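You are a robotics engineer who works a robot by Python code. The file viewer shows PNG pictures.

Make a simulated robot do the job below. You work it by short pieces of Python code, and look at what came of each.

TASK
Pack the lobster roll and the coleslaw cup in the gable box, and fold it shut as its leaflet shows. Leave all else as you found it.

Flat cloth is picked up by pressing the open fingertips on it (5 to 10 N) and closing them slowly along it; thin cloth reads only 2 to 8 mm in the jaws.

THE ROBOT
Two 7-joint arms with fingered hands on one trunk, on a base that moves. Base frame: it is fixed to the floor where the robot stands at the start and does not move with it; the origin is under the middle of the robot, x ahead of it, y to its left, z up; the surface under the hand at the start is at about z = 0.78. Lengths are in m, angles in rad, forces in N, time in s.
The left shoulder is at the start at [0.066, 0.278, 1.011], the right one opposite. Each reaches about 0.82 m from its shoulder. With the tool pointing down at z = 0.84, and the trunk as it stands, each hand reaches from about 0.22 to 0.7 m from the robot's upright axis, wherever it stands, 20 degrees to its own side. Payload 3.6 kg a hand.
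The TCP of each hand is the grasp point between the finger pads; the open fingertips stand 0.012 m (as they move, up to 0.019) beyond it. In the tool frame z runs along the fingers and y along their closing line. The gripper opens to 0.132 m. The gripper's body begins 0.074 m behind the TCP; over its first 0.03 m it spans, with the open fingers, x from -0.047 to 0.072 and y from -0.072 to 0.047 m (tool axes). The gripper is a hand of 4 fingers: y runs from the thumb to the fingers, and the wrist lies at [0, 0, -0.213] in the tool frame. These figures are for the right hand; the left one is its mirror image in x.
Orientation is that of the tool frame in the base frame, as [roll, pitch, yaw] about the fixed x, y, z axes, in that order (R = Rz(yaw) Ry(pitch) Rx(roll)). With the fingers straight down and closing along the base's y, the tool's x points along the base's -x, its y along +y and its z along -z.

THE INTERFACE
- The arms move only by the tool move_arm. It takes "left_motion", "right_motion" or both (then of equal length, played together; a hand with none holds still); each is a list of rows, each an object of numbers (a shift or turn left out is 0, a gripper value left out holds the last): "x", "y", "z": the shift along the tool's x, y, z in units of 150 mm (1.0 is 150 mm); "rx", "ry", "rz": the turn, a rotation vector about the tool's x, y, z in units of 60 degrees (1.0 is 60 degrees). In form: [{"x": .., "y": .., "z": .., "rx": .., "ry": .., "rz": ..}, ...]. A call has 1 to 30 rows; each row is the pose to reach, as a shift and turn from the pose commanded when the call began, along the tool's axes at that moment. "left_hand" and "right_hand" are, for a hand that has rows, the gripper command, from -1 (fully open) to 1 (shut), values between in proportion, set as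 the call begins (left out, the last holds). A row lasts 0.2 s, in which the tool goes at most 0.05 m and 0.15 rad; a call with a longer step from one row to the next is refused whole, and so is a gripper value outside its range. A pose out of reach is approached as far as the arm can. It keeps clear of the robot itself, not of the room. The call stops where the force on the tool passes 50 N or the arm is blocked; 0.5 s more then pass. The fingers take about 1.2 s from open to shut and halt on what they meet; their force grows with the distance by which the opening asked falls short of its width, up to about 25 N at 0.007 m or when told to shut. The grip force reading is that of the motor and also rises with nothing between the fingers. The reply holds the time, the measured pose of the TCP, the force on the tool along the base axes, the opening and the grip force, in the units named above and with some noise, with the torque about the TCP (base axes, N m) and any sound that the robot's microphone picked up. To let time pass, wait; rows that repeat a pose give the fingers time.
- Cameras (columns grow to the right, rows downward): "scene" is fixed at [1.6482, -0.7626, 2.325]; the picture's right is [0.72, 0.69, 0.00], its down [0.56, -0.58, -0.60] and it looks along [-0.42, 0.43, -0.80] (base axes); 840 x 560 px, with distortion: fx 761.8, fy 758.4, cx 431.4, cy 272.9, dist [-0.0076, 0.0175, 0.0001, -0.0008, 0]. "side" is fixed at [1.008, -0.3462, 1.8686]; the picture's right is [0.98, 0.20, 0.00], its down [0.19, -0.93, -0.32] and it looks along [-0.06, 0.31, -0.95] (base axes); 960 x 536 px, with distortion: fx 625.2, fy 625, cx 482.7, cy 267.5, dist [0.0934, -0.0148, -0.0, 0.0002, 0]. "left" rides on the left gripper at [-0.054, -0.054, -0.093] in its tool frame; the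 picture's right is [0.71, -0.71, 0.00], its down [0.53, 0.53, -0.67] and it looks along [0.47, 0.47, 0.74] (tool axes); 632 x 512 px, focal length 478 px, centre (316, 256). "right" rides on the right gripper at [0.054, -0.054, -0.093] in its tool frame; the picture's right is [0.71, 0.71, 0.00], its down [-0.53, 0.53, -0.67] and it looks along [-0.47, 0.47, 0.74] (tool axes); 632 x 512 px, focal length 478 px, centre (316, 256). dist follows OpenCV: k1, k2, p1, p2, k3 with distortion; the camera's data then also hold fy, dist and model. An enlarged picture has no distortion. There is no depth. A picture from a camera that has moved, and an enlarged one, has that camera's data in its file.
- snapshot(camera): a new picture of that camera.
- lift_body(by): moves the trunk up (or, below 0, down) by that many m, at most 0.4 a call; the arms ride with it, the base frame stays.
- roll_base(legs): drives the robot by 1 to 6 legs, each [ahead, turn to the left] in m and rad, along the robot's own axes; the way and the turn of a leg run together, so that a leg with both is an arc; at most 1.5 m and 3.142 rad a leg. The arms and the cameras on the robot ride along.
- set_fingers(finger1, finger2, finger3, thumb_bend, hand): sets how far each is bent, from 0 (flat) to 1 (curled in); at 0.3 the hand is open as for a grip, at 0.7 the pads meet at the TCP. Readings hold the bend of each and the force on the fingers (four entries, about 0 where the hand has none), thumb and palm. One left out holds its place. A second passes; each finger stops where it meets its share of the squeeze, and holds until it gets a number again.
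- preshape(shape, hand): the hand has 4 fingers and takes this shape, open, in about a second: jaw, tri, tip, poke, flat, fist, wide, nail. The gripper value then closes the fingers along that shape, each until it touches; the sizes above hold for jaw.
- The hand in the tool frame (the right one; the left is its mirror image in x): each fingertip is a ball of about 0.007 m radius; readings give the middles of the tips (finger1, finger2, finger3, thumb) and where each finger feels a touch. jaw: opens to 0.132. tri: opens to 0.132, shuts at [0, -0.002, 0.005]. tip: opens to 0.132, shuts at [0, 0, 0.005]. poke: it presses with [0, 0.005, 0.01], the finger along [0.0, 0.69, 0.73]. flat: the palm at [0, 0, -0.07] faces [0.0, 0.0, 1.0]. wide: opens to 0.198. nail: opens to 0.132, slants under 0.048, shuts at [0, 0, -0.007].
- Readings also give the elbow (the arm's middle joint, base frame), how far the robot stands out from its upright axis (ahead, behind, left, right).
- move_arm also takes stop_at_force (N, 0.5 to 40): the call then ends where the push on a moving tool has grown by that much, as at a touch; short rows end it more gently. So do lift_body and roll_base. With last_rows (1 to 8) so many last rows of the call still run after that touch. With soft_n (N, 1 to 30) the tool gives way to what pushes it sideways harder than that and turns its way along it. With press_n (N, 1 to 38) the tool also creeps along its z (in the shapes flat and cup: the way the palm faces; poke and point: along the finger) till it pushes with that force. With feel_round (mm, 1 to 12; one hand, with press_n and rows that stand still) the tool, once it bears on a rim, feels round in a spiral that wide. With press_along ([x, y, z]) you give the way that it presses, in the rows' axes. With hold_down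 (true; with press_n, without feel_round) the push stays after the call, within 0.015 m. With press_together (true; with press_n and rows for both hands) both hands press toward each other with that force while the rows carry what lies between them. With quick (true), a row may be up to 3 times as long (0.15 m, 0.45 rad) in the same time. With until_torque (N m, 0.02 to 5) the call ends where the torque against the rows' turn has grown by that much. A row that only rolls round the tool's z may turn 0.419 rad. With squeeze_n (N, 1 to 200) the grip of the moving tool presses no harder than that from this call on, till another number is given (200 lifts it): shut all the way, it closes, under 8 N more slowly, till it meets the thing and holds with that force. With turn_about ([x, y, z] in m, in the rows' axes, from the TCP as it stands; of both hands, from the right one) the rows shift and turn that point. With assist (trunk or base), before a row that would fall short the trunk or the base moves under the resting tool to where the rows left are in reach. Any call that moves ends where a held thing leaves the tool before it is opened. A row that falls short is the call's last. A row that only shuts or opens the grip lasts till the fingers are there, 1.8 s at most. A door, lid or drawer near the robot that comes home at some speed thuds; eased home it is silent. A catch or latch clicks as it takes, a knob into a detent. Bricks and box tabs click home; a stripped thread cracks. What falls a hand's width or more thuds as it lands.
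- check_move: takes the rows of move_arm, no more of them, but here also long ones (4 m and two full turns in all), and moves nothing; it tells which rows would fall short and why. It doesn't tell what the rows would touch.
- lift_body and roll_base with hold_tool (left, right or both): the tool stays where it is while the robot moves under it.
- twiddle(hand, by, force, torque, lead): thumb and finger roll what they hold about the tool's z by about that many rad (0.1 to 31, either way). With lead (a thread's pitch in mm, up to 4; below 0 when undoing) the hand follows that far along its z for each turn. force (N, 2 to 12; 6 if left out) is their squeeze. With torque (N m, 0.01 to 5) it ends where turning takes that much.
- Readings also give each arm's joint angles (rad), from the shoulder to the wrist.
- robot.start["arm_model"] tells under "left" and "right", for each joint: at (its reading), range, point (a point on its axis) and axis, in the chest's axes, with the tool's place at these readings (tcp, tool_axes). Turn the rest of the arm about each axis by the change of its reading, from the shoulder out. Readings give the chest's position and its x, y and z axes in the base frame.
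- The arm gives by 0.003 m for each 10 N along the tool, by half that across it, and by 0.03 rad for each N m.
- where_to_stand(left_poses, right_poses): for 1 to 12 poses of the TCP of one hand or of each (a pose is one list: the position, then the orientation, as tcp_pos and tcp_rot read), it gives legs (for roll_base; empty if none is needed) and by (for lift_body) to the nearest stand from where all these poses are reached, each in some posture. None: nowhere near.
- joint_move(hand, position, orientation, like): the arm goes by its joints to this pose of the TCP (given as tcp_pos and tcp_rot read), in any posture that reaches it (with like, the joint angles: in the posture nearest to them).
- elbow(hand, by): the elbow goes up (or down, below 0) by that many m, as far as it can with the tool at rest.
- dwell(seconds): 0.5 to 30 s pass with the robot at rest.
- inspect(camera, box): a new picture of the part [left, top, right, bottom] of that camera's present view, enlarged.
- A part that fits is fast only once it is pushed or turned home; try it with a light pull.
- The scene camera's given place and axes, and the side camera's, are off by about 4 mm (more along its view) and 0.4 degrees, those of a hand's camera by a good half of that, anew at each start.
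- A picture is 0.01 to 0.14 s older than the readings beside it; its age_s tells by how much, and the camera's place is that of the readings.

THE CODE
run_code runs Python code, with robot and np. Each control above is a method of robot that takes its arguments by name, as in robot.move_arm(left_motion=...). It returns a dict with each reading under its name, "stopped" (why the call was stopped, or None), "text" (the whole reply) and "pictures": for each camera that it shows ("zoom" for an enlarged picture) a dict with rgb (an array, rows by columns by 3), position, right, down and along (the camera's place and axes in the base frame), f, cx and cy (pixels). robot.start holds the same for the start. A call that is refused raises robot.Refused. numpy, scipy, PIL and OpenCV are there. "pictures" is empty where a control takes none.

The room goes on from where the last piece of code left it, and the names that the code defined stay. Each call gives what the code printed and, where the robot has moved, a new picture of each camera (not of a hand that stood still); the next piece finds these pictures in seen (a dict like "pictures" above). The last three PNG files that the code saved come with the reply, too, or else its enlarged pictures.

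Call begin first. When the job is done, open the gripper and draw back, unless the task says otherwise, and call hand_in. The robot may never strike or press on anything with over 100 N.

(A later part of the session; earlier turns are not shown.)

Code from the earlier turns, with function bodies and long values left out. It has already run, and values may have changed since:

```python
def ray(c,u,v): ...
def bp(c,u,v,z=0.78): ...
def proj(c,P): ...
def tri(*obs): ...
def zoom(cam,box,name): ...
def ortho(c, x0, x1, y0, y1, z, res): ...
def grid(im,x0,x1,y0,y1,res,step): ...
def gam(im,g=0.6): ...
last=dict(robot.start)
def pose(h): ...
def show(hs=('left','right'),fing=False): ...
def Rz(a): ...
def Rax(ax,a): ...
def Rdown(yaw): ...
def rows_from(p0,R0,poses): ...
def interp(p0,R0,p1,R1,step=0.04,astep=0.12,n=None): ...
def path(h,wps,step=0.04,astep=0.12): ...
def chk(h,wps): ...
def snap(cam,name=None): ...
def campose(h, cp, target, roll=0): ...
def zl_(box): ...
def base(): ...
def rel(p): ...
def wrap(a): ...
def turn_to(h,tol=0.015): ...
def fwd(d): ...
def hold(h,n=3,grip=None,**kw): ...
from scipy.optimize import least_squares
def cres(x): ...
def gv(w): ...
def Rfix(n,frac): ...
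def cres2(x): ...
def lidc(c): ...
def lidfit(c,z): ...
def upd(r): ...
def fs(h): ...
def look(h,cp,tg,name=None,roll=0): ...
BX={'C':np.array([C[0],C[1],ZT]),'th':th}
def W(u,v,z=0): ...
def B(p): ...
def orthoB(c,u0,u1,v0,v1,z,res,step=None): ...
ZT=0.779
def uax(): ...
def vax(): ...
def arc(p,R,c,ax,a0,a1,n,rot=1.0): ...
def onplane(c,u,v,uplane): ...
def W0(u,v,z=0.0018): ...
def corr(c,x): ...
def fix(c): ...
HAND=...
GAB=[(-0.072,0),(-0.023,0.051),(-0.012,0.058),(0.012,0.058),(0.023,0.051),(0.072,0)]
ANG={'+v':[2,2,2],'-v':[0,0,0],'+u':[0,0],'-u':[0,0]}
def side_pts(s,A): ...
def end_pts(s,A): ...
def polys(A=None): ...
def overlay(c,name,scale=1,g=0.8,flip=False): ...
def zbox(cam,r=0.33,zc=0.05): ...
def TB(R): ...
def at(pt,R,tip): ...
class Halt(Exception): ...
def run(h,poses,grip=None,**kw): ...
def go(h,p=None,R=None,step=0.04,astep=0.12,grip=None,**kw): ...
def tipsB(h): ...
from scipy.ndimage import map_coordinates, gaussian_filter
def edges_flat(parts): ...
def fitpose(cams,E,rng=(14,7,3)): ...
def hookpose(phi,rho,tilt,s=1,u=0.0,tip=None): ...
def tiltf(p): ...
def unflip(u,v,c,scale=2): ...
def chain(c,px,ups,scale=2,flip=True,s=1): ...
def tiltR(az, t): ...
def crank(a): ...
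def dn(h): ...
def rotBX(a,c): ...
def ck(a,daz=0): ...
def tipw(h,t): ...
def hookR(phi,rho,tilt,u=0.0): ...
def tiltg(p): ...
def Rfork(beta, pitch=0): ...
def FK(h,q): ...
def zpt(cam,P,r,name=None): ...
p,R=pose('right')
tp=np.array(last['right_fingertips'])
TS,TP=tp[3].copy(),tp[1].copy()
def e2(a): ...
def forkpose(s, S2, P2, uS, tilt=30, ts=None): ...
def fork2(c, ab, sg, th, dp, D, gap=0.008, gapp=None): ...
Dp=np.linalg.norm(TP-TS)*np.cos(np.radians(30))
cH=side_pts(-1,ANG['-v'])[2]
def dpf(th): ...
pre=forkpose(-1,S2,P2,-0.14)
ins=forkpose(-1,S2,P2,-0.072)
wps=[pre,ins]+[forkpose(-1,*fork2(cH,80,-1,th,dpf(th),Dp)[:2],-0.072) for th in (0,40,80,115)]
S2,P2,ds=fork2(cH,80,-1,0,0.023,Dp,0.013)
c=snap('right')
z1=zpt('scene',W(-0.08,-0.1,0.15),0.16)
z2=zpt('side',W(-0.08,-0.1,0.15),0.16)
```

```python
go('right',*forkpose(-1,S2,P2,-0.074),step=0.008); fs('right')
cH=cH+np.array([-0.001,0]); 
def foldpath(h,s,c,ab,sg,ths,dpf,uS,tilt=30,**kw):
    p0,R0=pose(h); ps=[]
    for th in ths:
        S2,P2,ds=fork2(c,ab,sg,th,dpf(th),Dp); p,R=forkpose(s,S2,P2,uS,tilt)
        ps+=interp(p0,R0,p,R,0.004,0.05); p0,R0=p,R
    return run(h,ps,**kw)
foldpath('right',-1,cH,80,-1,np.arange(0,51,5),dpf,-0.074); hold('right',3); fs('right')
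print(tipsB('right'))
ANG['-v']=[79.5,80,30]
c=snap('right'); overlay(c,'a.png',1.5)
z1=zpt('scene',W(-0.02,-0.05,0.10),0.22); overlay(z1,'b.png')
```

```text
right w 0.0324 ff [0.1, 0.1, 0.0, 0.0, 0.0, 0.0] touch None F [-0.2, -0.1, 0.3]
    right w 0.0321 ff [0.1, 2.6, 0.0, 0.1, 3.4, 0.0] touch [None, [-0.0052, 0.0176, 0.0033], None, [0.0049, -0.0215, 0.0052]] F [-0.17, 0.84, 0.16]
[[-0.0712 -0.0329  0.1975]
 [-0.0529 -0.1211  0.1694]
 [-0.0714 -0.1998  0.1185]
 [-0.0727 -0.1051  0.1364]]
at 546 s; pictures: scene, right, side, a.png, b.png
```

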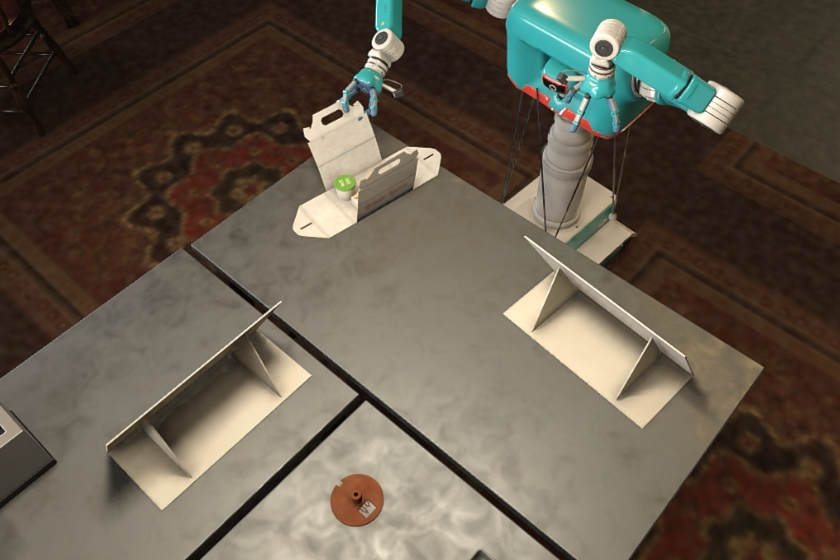

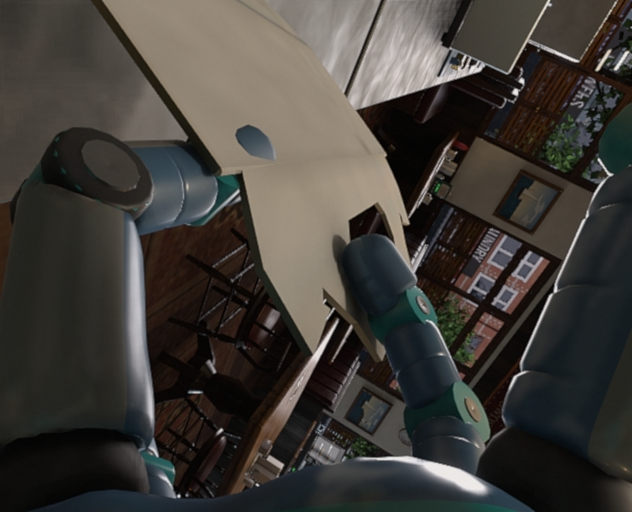

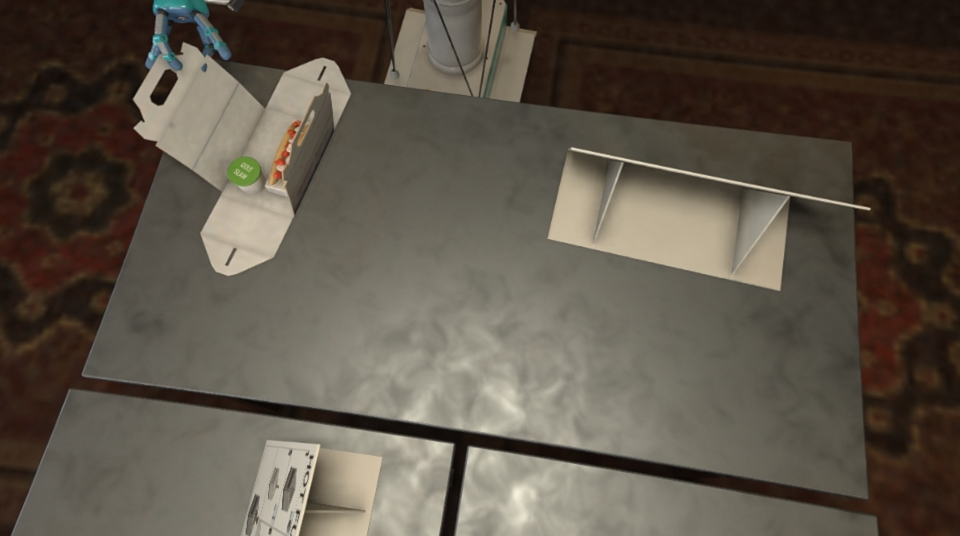

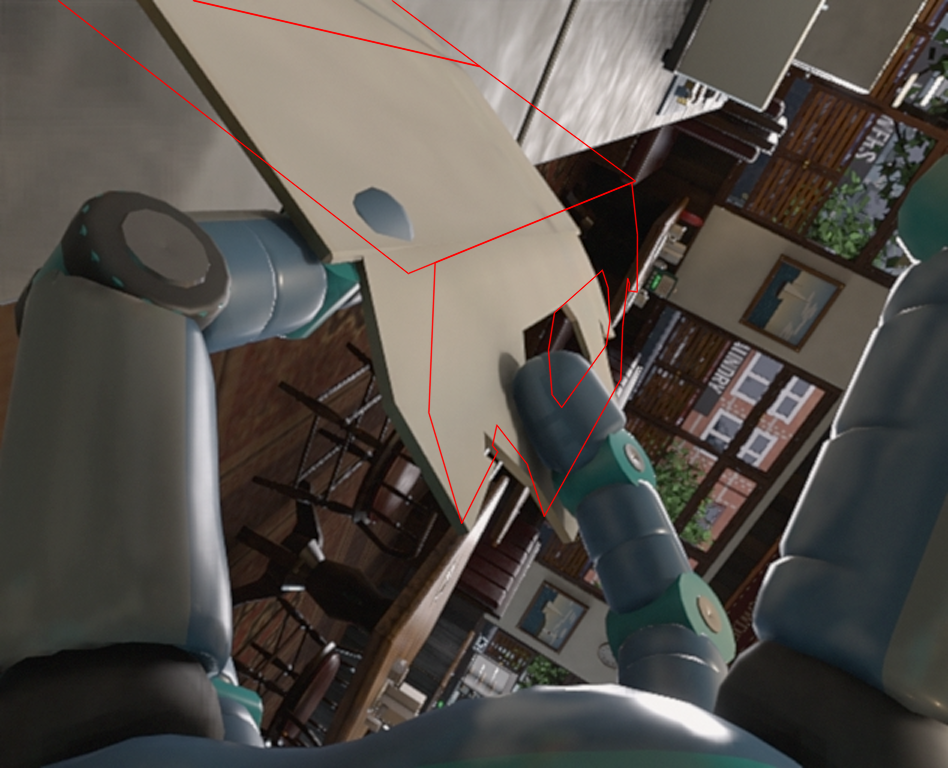

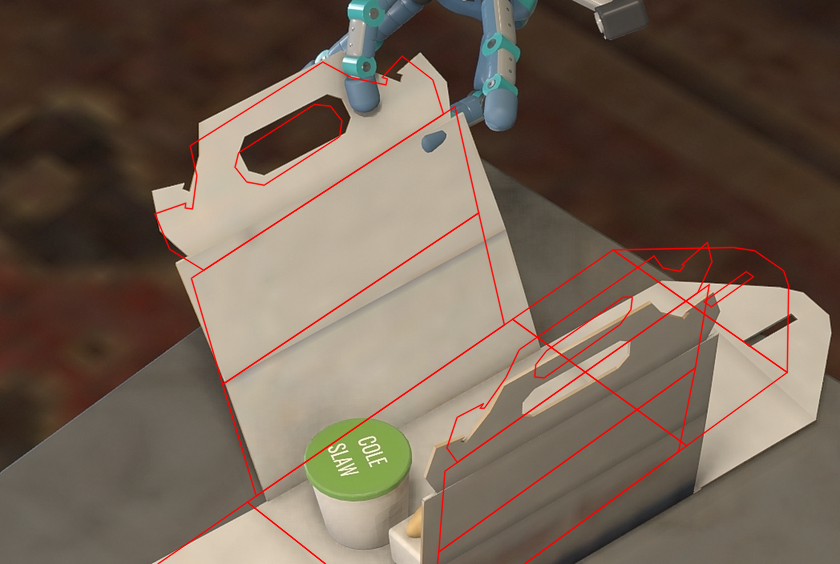

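```python
c=fix(seen['side'])
a=bp(c,321.5,73,ZT+0.002); b=bp(c,230.5,257,ZT+0.002); print(a,b,np.linalg.norm(a-b))
BXold=dict(BX)
BX['C']=np.array([*((a+b)/2)[:2],ZT]); BX['th']=np.arctan2(*(b-a)[[1,0]]); print(BX)
zs=zbox('scene'); zs2=zbox('side')
def edges_end(k):
    s=1 if k[0]=='+' else -1
    pts=[(0.115,-0.072),(0.182,-0.072)]+[(0.182+t,v) for v,t in GAB[1:]]+[(0.115,0.072)]
    pts=[(s*a,b,0.0018) for a,b in pts]; return list(zip(pts[:-1],pts[1:]))
fitpose([zs,zs2],edges_end('+u')+edges_end('-u'))
# edge-based fit of flap angles
def flapE(k,A):
    s=1 if k[0]=='+' else -1; q=side_pts(s,A); d=(q[3]-q[2])/0.0595; E=[]
    for e in (-1,1):
        for i in (0,1): E.append(((e*0.0945,s*q[i][0],q[i][1]),(e*0.0945,s*q[i+1][0],q[i+1][1])))
    pts=[(u,s*(q[2][0]+d[0]*t),q[2][1]+d[1]*t) for u,t in HAND]
    E+=list(zip(pts[:-1],pts[1:])); return E
def fitang(cams,k,rng=(20,10,5,3),Efun=None):
    Efun=Efun or flapE; x=np.array(ANG[k],float); E0=Efun(k,x)
    idx=[(i,t) for i,(a,b) in enumerate(E0) if np.linalg.norm(np.subtract(a,b))>0.012 for t in np.linspace(0.15,0.85,max(2,int(np.linalg.norm(np.subtract(a,b))/0.008)))]
    def SP(x,dt=0):
        E=Efun(k,x); Q=np.array([np.array(E[i][0])*(1-t-dt)+np.array(E[i][1])*(t+dt) for i,t in idx]); return BX['C']+Q@Rz(BX['th']).T
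    cams=[fix(c) for c in cams]; G=[gaussian_filter(c['rgb'].astype(float).mean(2),1.0) for c in cams]
    for r in rng:
        O=[]
        for c,g in zip(cams,G):
            m=proj(c,SP(x)); t=proj(c,SP(x,0.02))-m; n=np.stack([-t[:,1],t[:,0]],1); n/=np.linalg.norm(n,axis=1)[:,None]
            ds=np.arange(-r,r+0.01,0.25); P=m[:,None,:]+n[:,None,:]*ds[None,:,None]
            I=map_coordinates(g,[P[...,1],P[...,0]],order=1,mode='nearest'); D=np.abs(np.gradient(I,axis=1))*4
            j=D.argmax(1); ok=(D.max(1)>5)&(m[:,0]>3)&(m[:,1]>3)&(m[:,0]<g.shape[1]-3)&(m[:,1]<g.shape[0]-3)
            O.append((c,ok,P[np.arange(len(j)),j],n))
        s=least_squares(lambda x:np.concatenate([((proj(c,SP(x))-q)*n).sum(1)[ok] for c,ok,q,n in O]),x,loss='cauchy',f_scale=2.0); x=s.x
    print(k,'ang',x.round(1),'inl',(np.abs(s.fun)<2).sum(),'of',len(s.fun)); ANG[k]=[float(v) for v in x]
ANG['-v']=[75,68,42]
fitang([zs,zs2],'-v')
overlay(zs,'a.png'); overlay(zs2,'b.png'); print(tipsB('right'))
```

```text
[0.5369 0.3574 0.781 ] [ 0.4859 -0.0542  0.781 ] 0.414768006036045
{'C': array([0.5114, 0.1516, 0.779 ]), 'th': np.float64(-1.6939215803224903)}
fit [ 0.5116  0.1514 -1.6935] d [ 0.0002 -0.0002  0.0004] inl 143 of 156
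-v ang [71.7 61.4 48. ] inl 126 of 130
[[-0.072  -0.0594  0.1975]
 [-0.0433 -0.1447  0.1694]
 [-0.0523 -0.2251  0.1185]
 [-0.0648 -0.1312  0.1364]]
at 546 s; pictures: a.png, b.png
```

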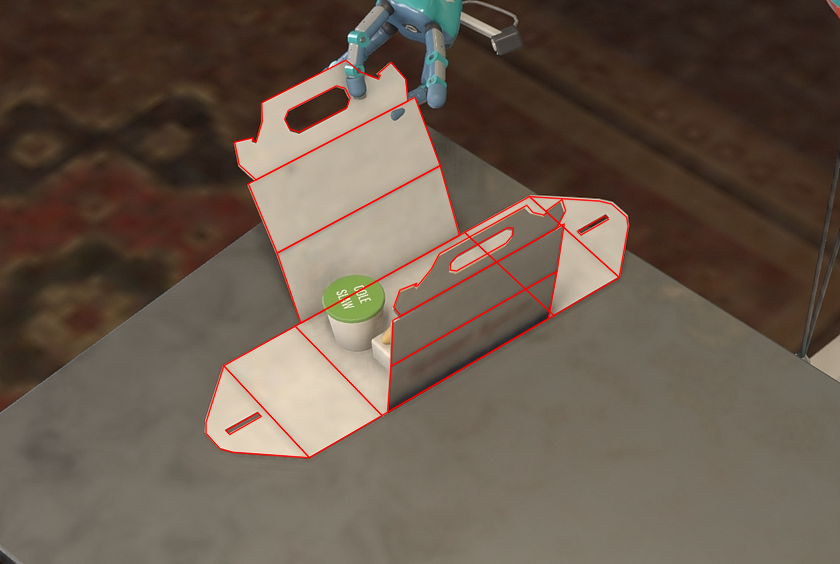

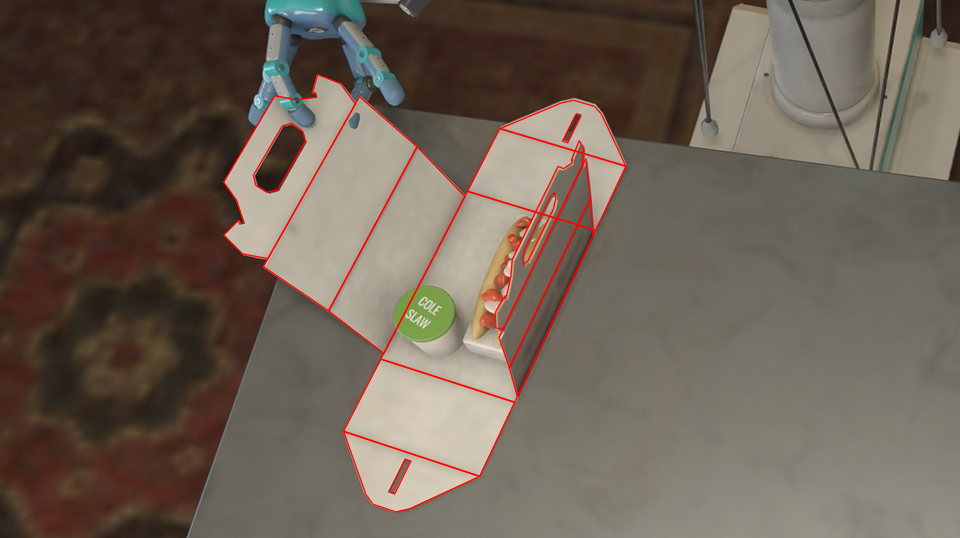

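```python
print(last['right_fingertips'])
c=snap('right'); overlay(c,'a.png',1.5)
for v in (-0.05,0,0.045):
    print(v,W(-0.15,v),W(-0.17,v))
def pinR(d,t):
    d=np.array(d,float); d/=np.linalg.norm(d); t=np.radians(t); up=np.array([0,0,1.])
    z=-up*np.cos(t)+d*np.sin(t); y=d*np.cos(t)+up*np.sin(t); return np.stack([np.cross(y,z),y,z],1)
Rp=pinR(uax()-vax(),35); thj=np.array([0,-0.0235,0.005])
pp=at(W(-0.148,0.04,0.009),Rp,thj); print(pp)
chk('left',[(pp+[0.05,0.05,0.1],Rp),(pp,Rp)])
```

```text
[[0.0916, 0.0, -0.0051], [-0.0001, 0.0202, 0.004], [-0.0931, 0.0006, -0.0065], [0.0, -0.0215, 0.0052]]
-0.05 [0.4803 0.3064 0.779 ] [0.4828 0.3262 0.779 ]
0 [0.53   0.3003 0.779 ] [0.5324 0.3201 0.779 ]
0.045 [0.5746 0.2947 0.779 ] [0.5771 0.3146 0.779 ]
[0.5565 0.2833 0.8056]
every row is in reach
left fingertips at the last pose, as now bent (base frame): [[0.51, 0.339, 0.798], [0.508, 0.246, 0.842], [0.6, 0.224, 0.799], [0.603, 0.319, 0.758]]
at 546 s; pictures: scene, side, a.png
```

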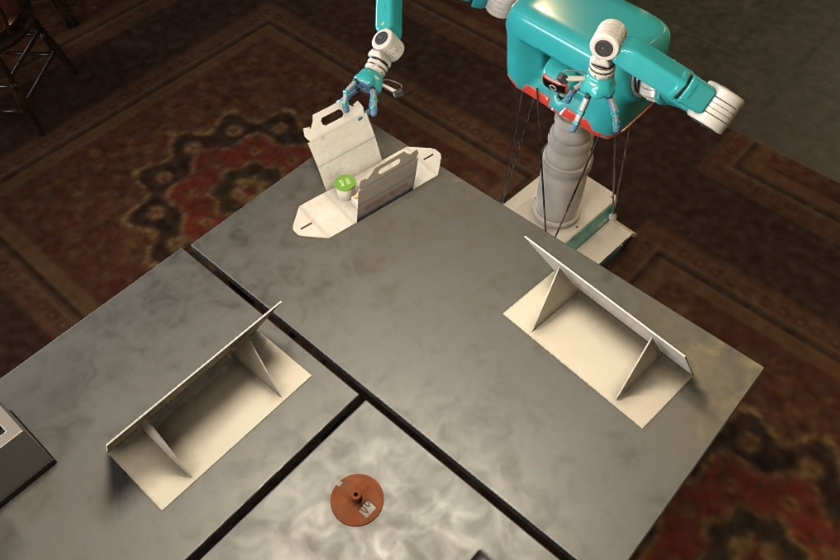

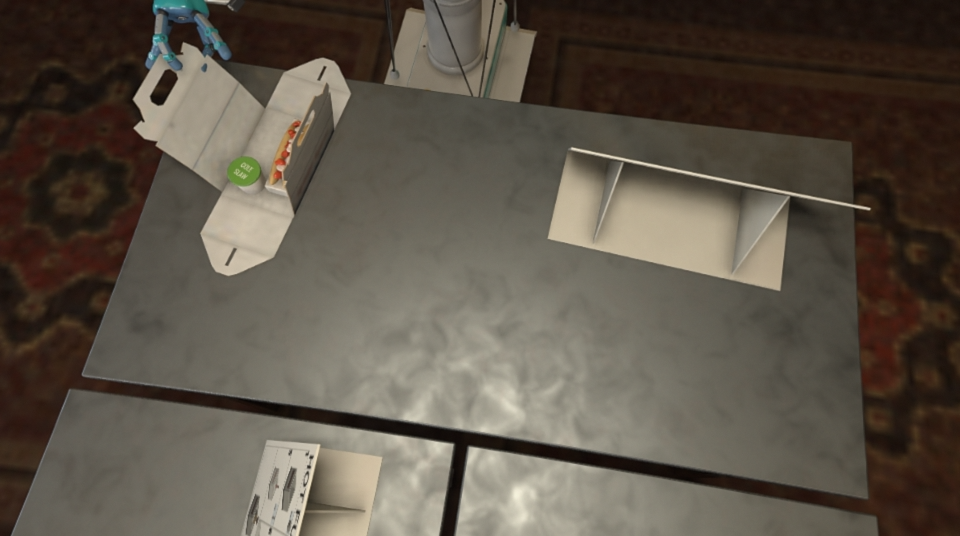

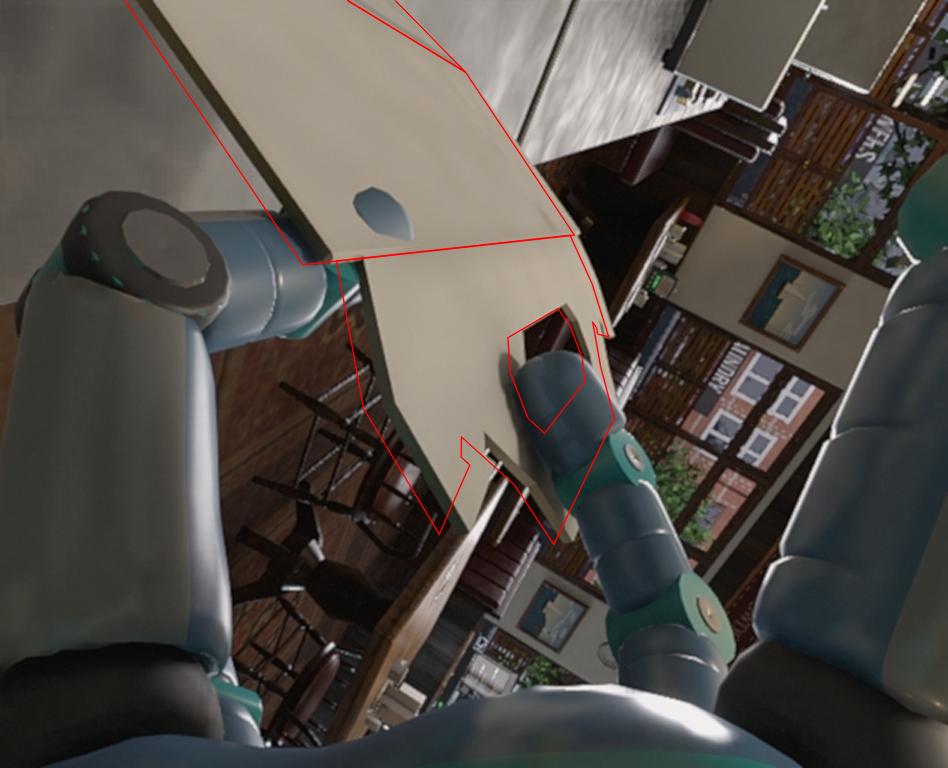

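```python
OFF=0.0025   # hand frame sees the card this far toward +v of the fixed-camera model
cH=side_pts(-1,[78.5,79,79])[2]-np.array([OFF,0])
S2,P2,ds=fork2(cH,79,-1,0,0.024,Dp,0.013)
go('right',*forkpose(-1,S2,P2,-0.070),step=0.005,astep=0.05); fs('right')
hold('right',4,grip=gv(0.046)); print(last['right_fingertips'])
hold('left',4,grip=gv(0.033))
go('left',pp+[0.08,0.10,0.16],Rp)
go('left',pp+[0.0,0.0,0.03],Rp,step=0.025); print(tipsB('left'))
zs=zbox('scene'); zs2=zbox('side'); fitpose([zs,zs2],edges_end('+u'),(7,3))
ANG['-v']=[78,78,78]; fitang([zs,zs2],'-v')
overlay(zs,'a.png'); overlay(zs2,'b.png'); overlay(snap('right'),'c.png',1.5)
```

```text
STOPPED stopped in row 12 (right hand): the held thing left the tool; the commanded pose is now the measured one
Traceback (most recent call last):
  File "code102", line 4, in <module>
    go('right',*forkpose(-1,S2,P2,-0.070),step=0.005,astep=0.05); fs('right')
    ~~^^^^^^^^^^^^^^^^^^^^^^^^^^^^^^^^^^^^^^^^^^^^^^^^^^^^^^^^^^
  File "code71", line 15, in go
    r=run(h,path(h,[(p,R)],step,astep),grip,**kw)
  File "code71", line 11, in run
    if 'as much as was asked' not in r['stopped']: raise Halt(r['stopped'])
                                                   ^^^^^^^^^^^^^^^^^^^^^^^^
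Halt: stopped in row 12 (right hand): the held thing left the tool; the commanded pose is now the measured one
at 548 s; pictures: scene, right, side
```

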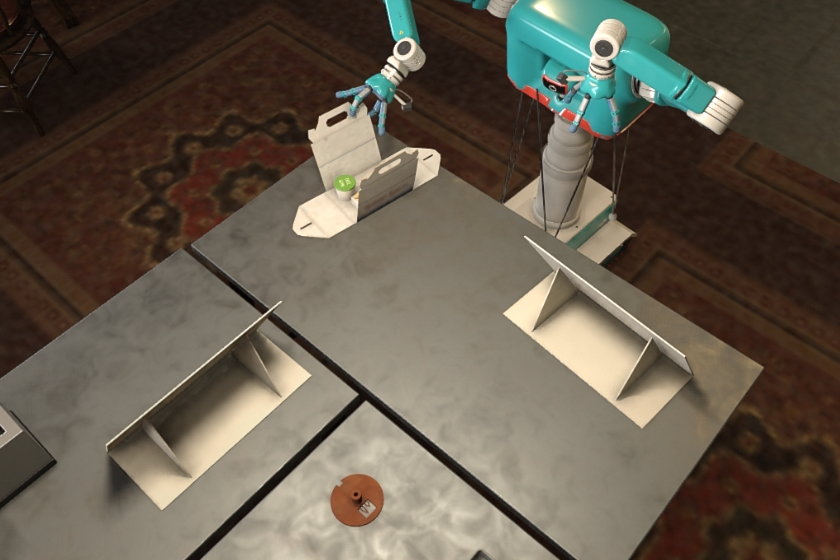

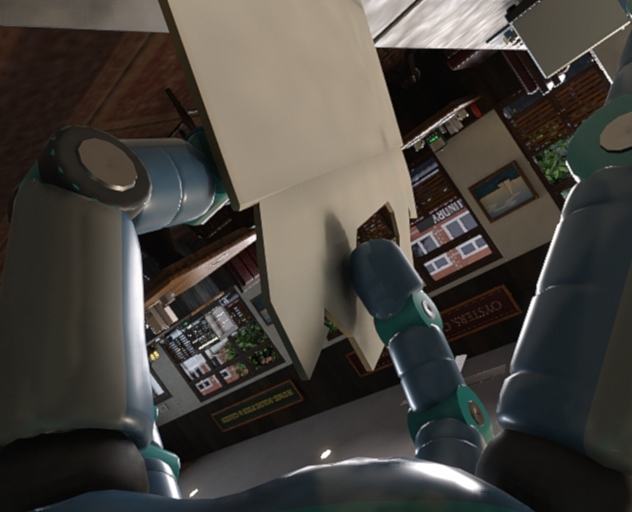

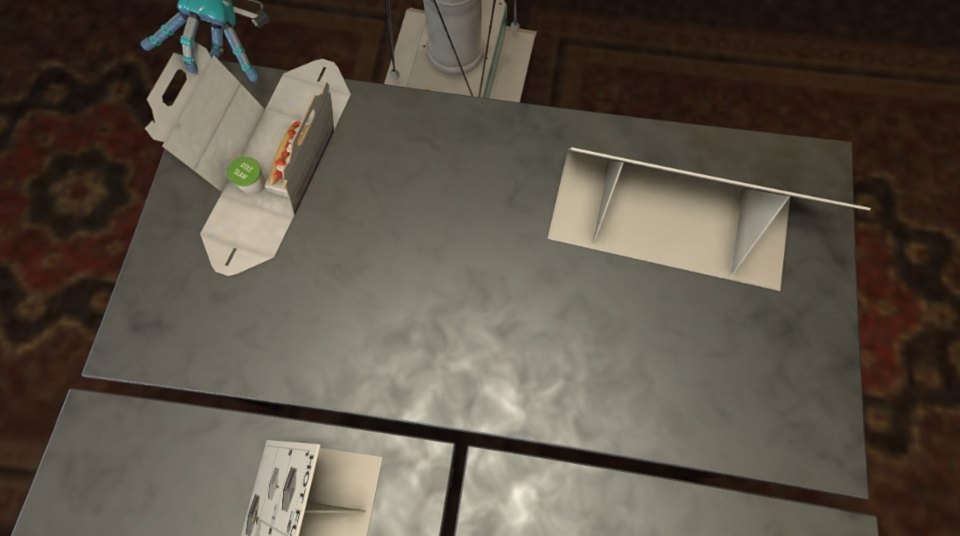

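```python
go('right',*forkpose(-1,S2,P2,-0.070),step=0.005,astep=0.05); fs('right')
hold('right',4,grip=gv(0.046)); print(last['right_fingertips'])
hold('left',4,grip=gv(0.033))
go('left',pp+[0.08,0.10,0.16],Rp)
go('left',pp+[0.0,0.0,0.03],Rp,step=0.025); print(tipsB('left'))
zs=zbox('scene'); zs2=zbox('side'); fitpose([zs,zs2],edges_end('+u'),(7,3))
ANG['-v']=[78,78,78]; fitang([zs,zs2],'-v')
overlay(zs,'a.png'); overlay(zs2,'b.png'); overlay(snap('right'),'c.png',1.5)
```

```text
right w 0.0346 ff [0.0, 0.0, 0.0, 0.0, 0.0, 0.1] touch None F [0.3, 0.2, 0.4]
[[0.0923, 0.0003, -0.006], [-0.0005, 0.0301, 0.0052], [-0.0928, -0.0004, -0.0059], [0.0009, -0.0307, 0.0049]]
[[-0.1518  0.0098  0.0518]
 [-0.1214  0.0132  0.065 ]
 [-0.1183  0.0428  0.0509]
 [-0.1485  0.0399  0.0387]]
fit [ 0.5133  0.1502 -1.7062] d [ 0.0017 -0.0012 -0.0127] inl 78 of 78
-v ang [73.8 78.1 73.1] inl 127 of 130
at 562 s; pictures: scene, right, left, side, a.png, b.png, c.png
```

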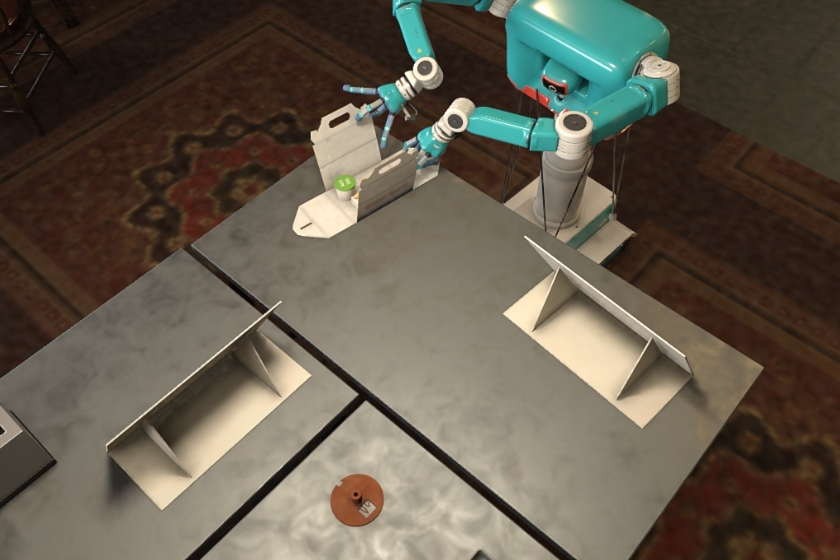

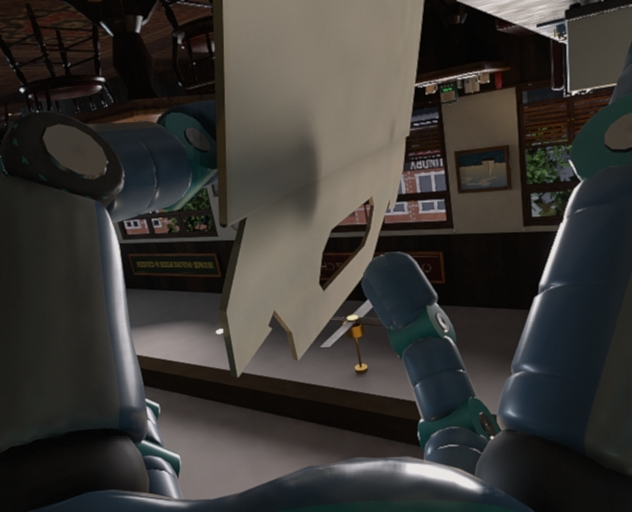

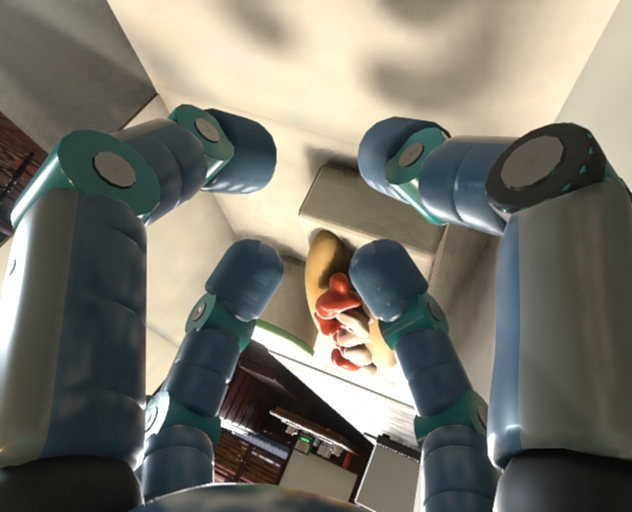

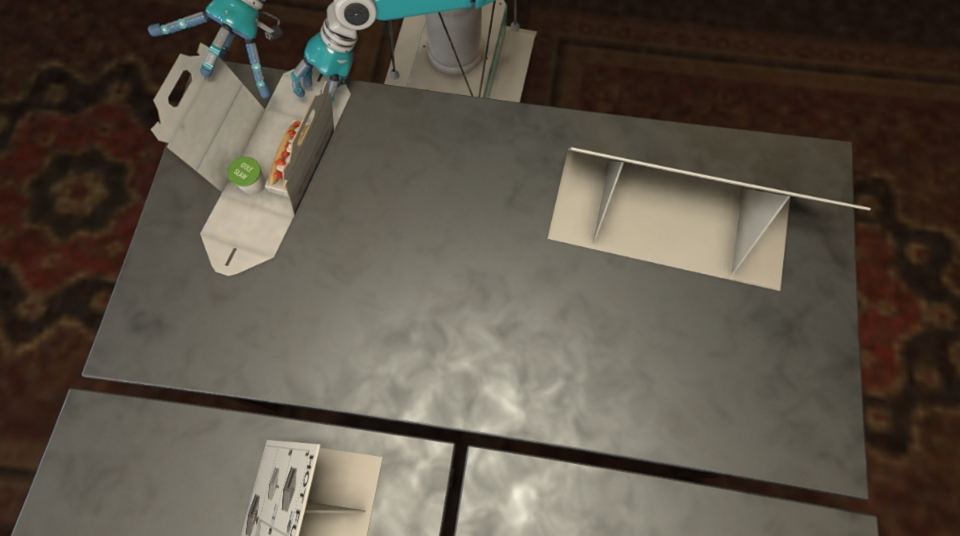

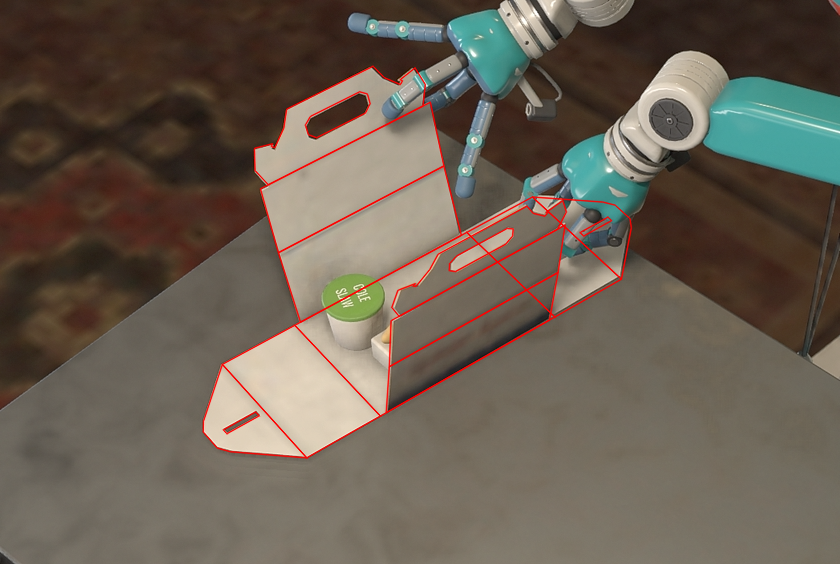

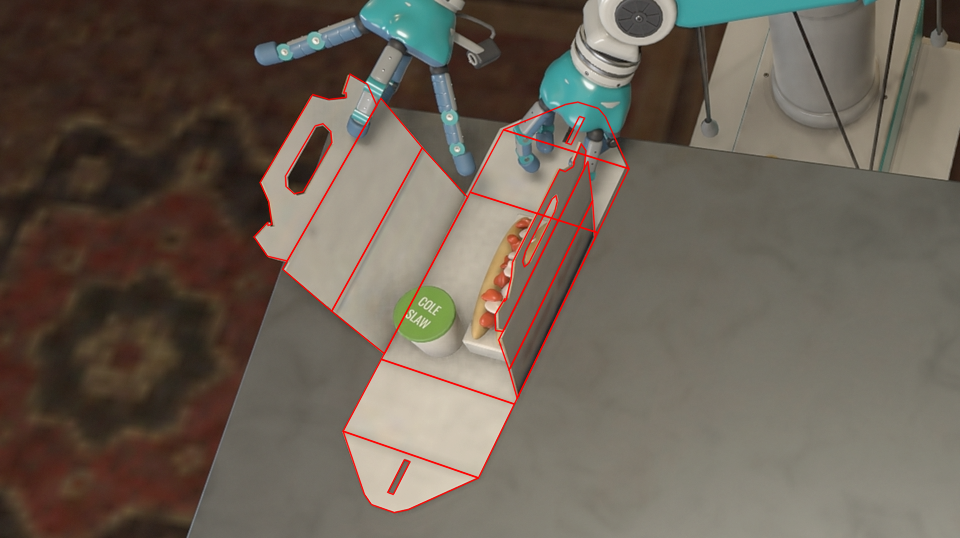

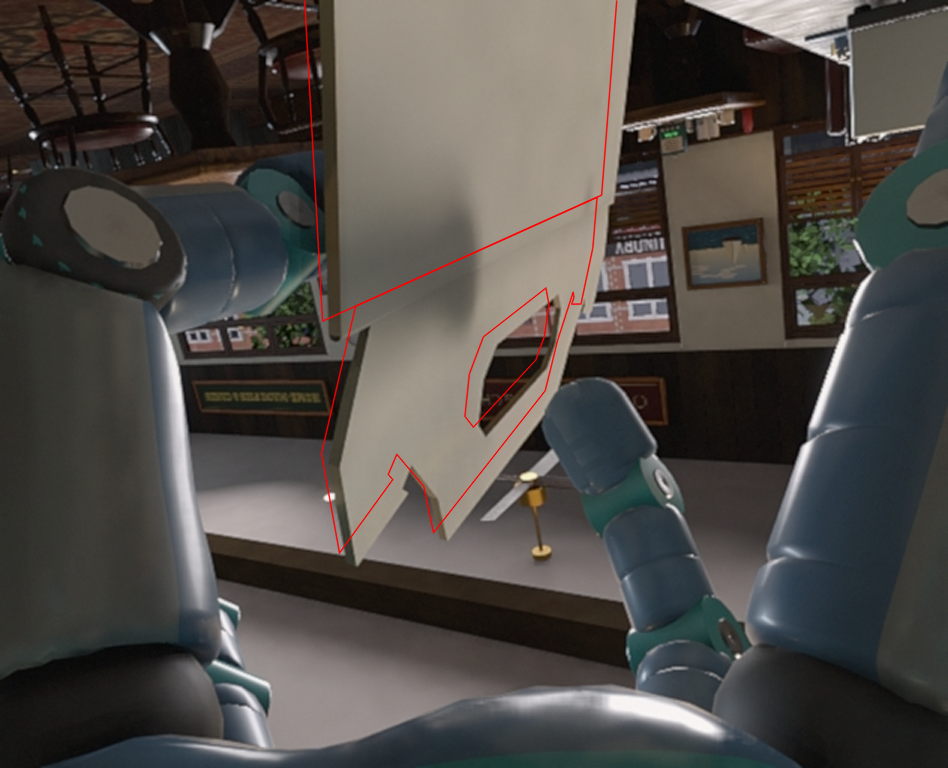

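```python
BX['C']=np.array([0.5116,0.1514,ZT]); BX['th']=-1.6935
go('left',pp+[0,0,0.004],Rp,step=0.01)
r=hold('left',8,press_n=8,press_along=dn('left'),hold_down=True); print(r['stopped']); fs('left'); print(tipsB('left'))
c=snap('right')
print(onplane(c,335/1.5,337/1.5,-0.0945),onplane(c,331/1.5,5/1.5,-0.0945),onplane(c,352/1.5,563/1.5,-0.088))
ANG['-v']=[75,78,73]; fitang([zs,zs2],'-v'); print(side_pts(-1,ANG['-v']))
print(tipsB('right'))
```

```text
None
    left w 0.032 ff [0.0, 0.0, 0.0, 0.1, 10.2, 0.0] touch [None, None, None, [-0.0006, -0.0209, 0.0125]] F [1.46, 0.52, 5.42]
[[-0.1519  0.009   0.0199]
 [-0.1217  0.0124  0.0334]
 [-0.1185  0.042   0.0193]
 [-0.1468  0.0373  0.0095]]
[-0.0945 -0.105   0.1493] [-0.0945 -0.0955  0.1127] [-0.088  -0.116   0.1866]
-v ang [76.3 77.  73.5] inl 124 of 130
[array([0.072, 0.001]), array([0.0907, 0.0778]), array([0.1067, 0.1474]), array([0.1236, 0.2045])]
[[-0.0683 -0.0195  0.117 ]
 [-0.0438 -0.0896  0.1812]
 [-0.0687 -0.1798  0.2095]
 [-0.0744 -0.1147  0.135 ]]
at 565 s; pictures: scene, left, side
```

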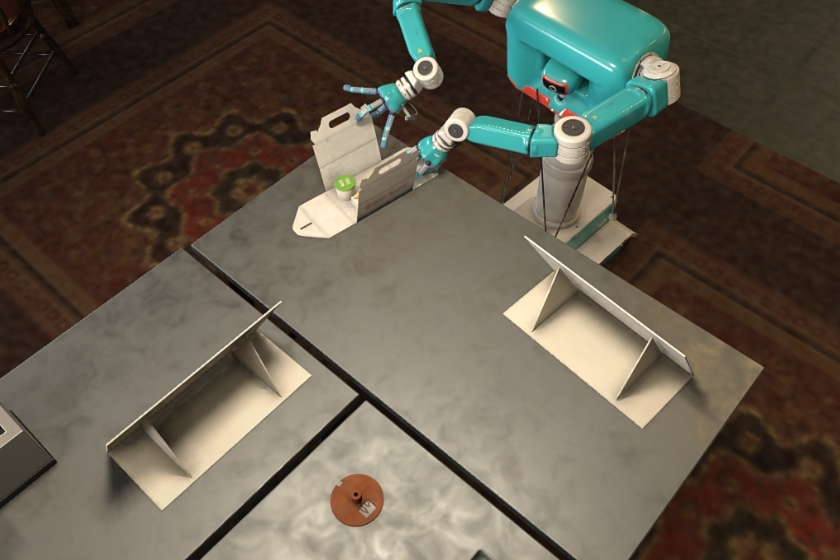

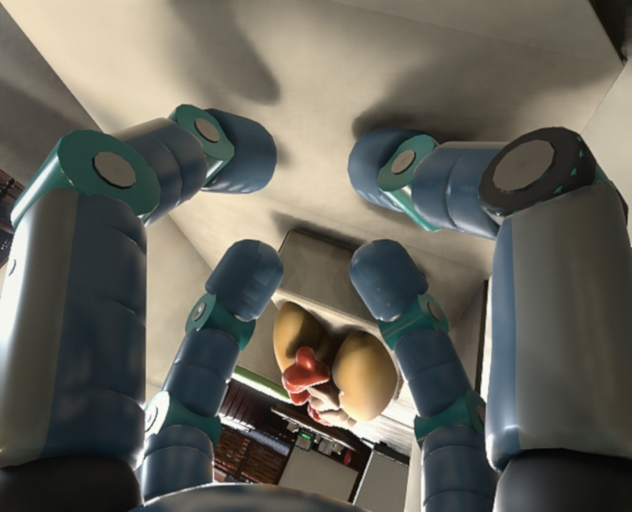

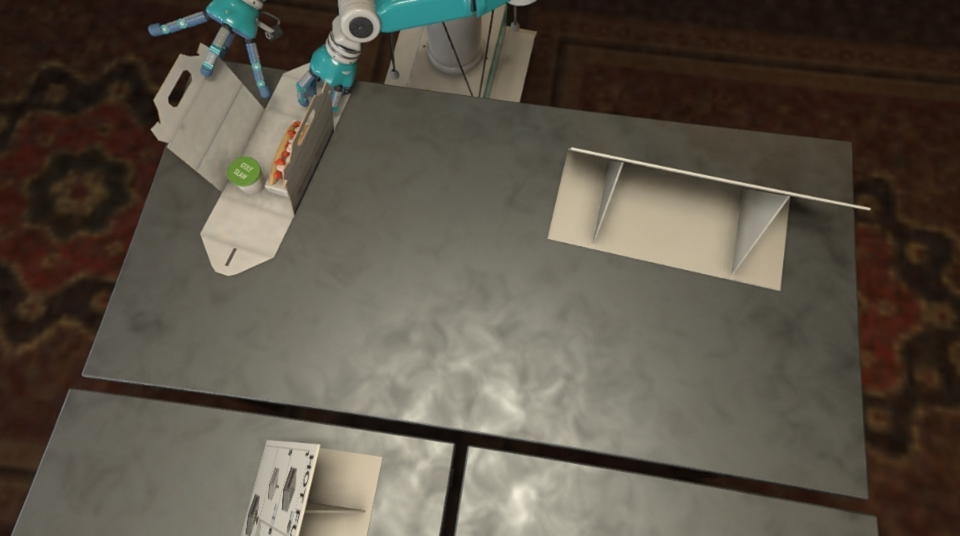

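```python
tp=np.array(last['right_fingertips']); TS=np.array([0,-0.030,0.005]); TP=np.array([0,0.030,0.005]); LF=0.060
def foldposes(s,c,ab,sg,ths,dpf,tf,uP,gap=0.006,pr=False):
    out=[]
    for th in ths:
        t=tf(th); S2,P2,ds=fork2(c,ab,sg,th,dpf(th),LF*np.cos(np.radians(t)),gap)
        uS=uP-LF*np.sin(np.radians(t))
        if pr: print(th,'tilt',round(t),'S',S2,'P',P2,'ds',round(ds,4),'uS',round(uS,4))
        out.append(forkpose(s,S2,P2,uS,t))
    return out
def runp(h,poses,step=0.004,astep=0.05,retry=3,**kw):
    ps=[]; p0,R0=pose(h)
    for p,R in poses: ps+=interp(p0,R0,p,R,step,astep); p0,R0=p,R
    while ps:
        ch=ps[:30]; p0,R0=pose(h); r=upd(robot.move_arm(**{h+'_motion':rows_from(p0,R0,ch)},**kw))
        if r['stopped']:
            print('STOPPED',r['stopped'][:100])
            if 'held thing left' in r['stopped'] and retry>0:
                import re; k=int(re.search(r'row (\d+)',r['stopped']).group(1)); ps=ps[k-1:]; retry-=1; continue
            if 'as much as was asked' in r['stopped']: return r
            raise Halt(r['stopped'])
        ps=ps[30:]
    return r
cH=np.array([0.090,0.1515])
dpf=lambda th:np.interp(th,[0,40,80,115],[0.042,0.045,0.047,0.048])
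tf=lambda th:np.interp(th,[0,30,70,115],[22,22,32,45])
P=foldposes(-1,cH,83,-1,[0,20,40,60,80,100,115],dpf,tf,-0.042,pr=True)
chk('right',P)
runp('right',foldposes(-1,cH,83,-1,np.arange(0,61,5),dpf,tf,-0.042)); hold('right',3); fs('right'); fs('left')
print(tipsB('right'))
zs=zbox('scene'); zs2=zbox('side'); ANG['-v']=[86,77,25]; fitang([zs,zs2],'-v')
overlay(zs,'a.png'); overlay(zs2,'b.png'); overlay(snap('right'),'c.png',1.5)
```

```text
0 tilt 22 S [0.0945 0.1385] P [0.0892 0.1939] ds 0.0123 uS -0.0645
20 tilt 22 S [0.0944 0.1383] P [0.1044 0.193 ] ds 0.0126 uS -0.0645
40 tilt 24 S [0.0944 0.1378] P [0.1188 0.1866] ds 0.0131 uS -0.0669
60 tilt 30 S [0.0943 0.1369] P [0.13  0.175] ds 0.0139 uS -0.0715
80 tilt 35 S [0.0941 0.1353] P [0.1366 0.16  ] ds 0.0156 uS -0.0763
100 tilt 41 S [0.0935 0.1308] P [0.1372 0.1433] ds 0.0201 uS -0.0811
115 tilt 45 S [0.0924 0.1221] P [0.1339 0.1312] ds 0.0289 uS -0.0844
every row is in reach
right fingertips at the last pose, as now bent (base frame): [[0.42, 0.233, 0.996], [0.384, 0.208, 0.909], [0.382, 0.237, 0.817], [0.431, 0.245, 0.9]]
    right w 0.0448 ff [0.0, 2.3, 0.1, 0.0, 2.9, 0.0] touch [None, [-0.0044, 0.0272, 0.0078], None, [0.0056, -0.0419, -0.0141]] F [-0.99, -0.31, 0.61]
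    left w 0.0332 ff [0.0, 0.0, 0.1, 0.0, 7.8, 0.0] touch [None, None, None, [-0.0017, -0.0239, 0.0119]] F [0.83, -0.45, 8.21]
[[-0.0657 -0.0491  0.223 ]
 [-0.0415 -0.1295  0.1732]
 [-0.0676 -0.1855  0.0942]
 [-0.0717 -0.096   0.1375]]
-v ang [89.7 74.5 26. ] inl 125 of 130
at 574 s; pictures: scene, right, side, a.png, b.png, c.png
```

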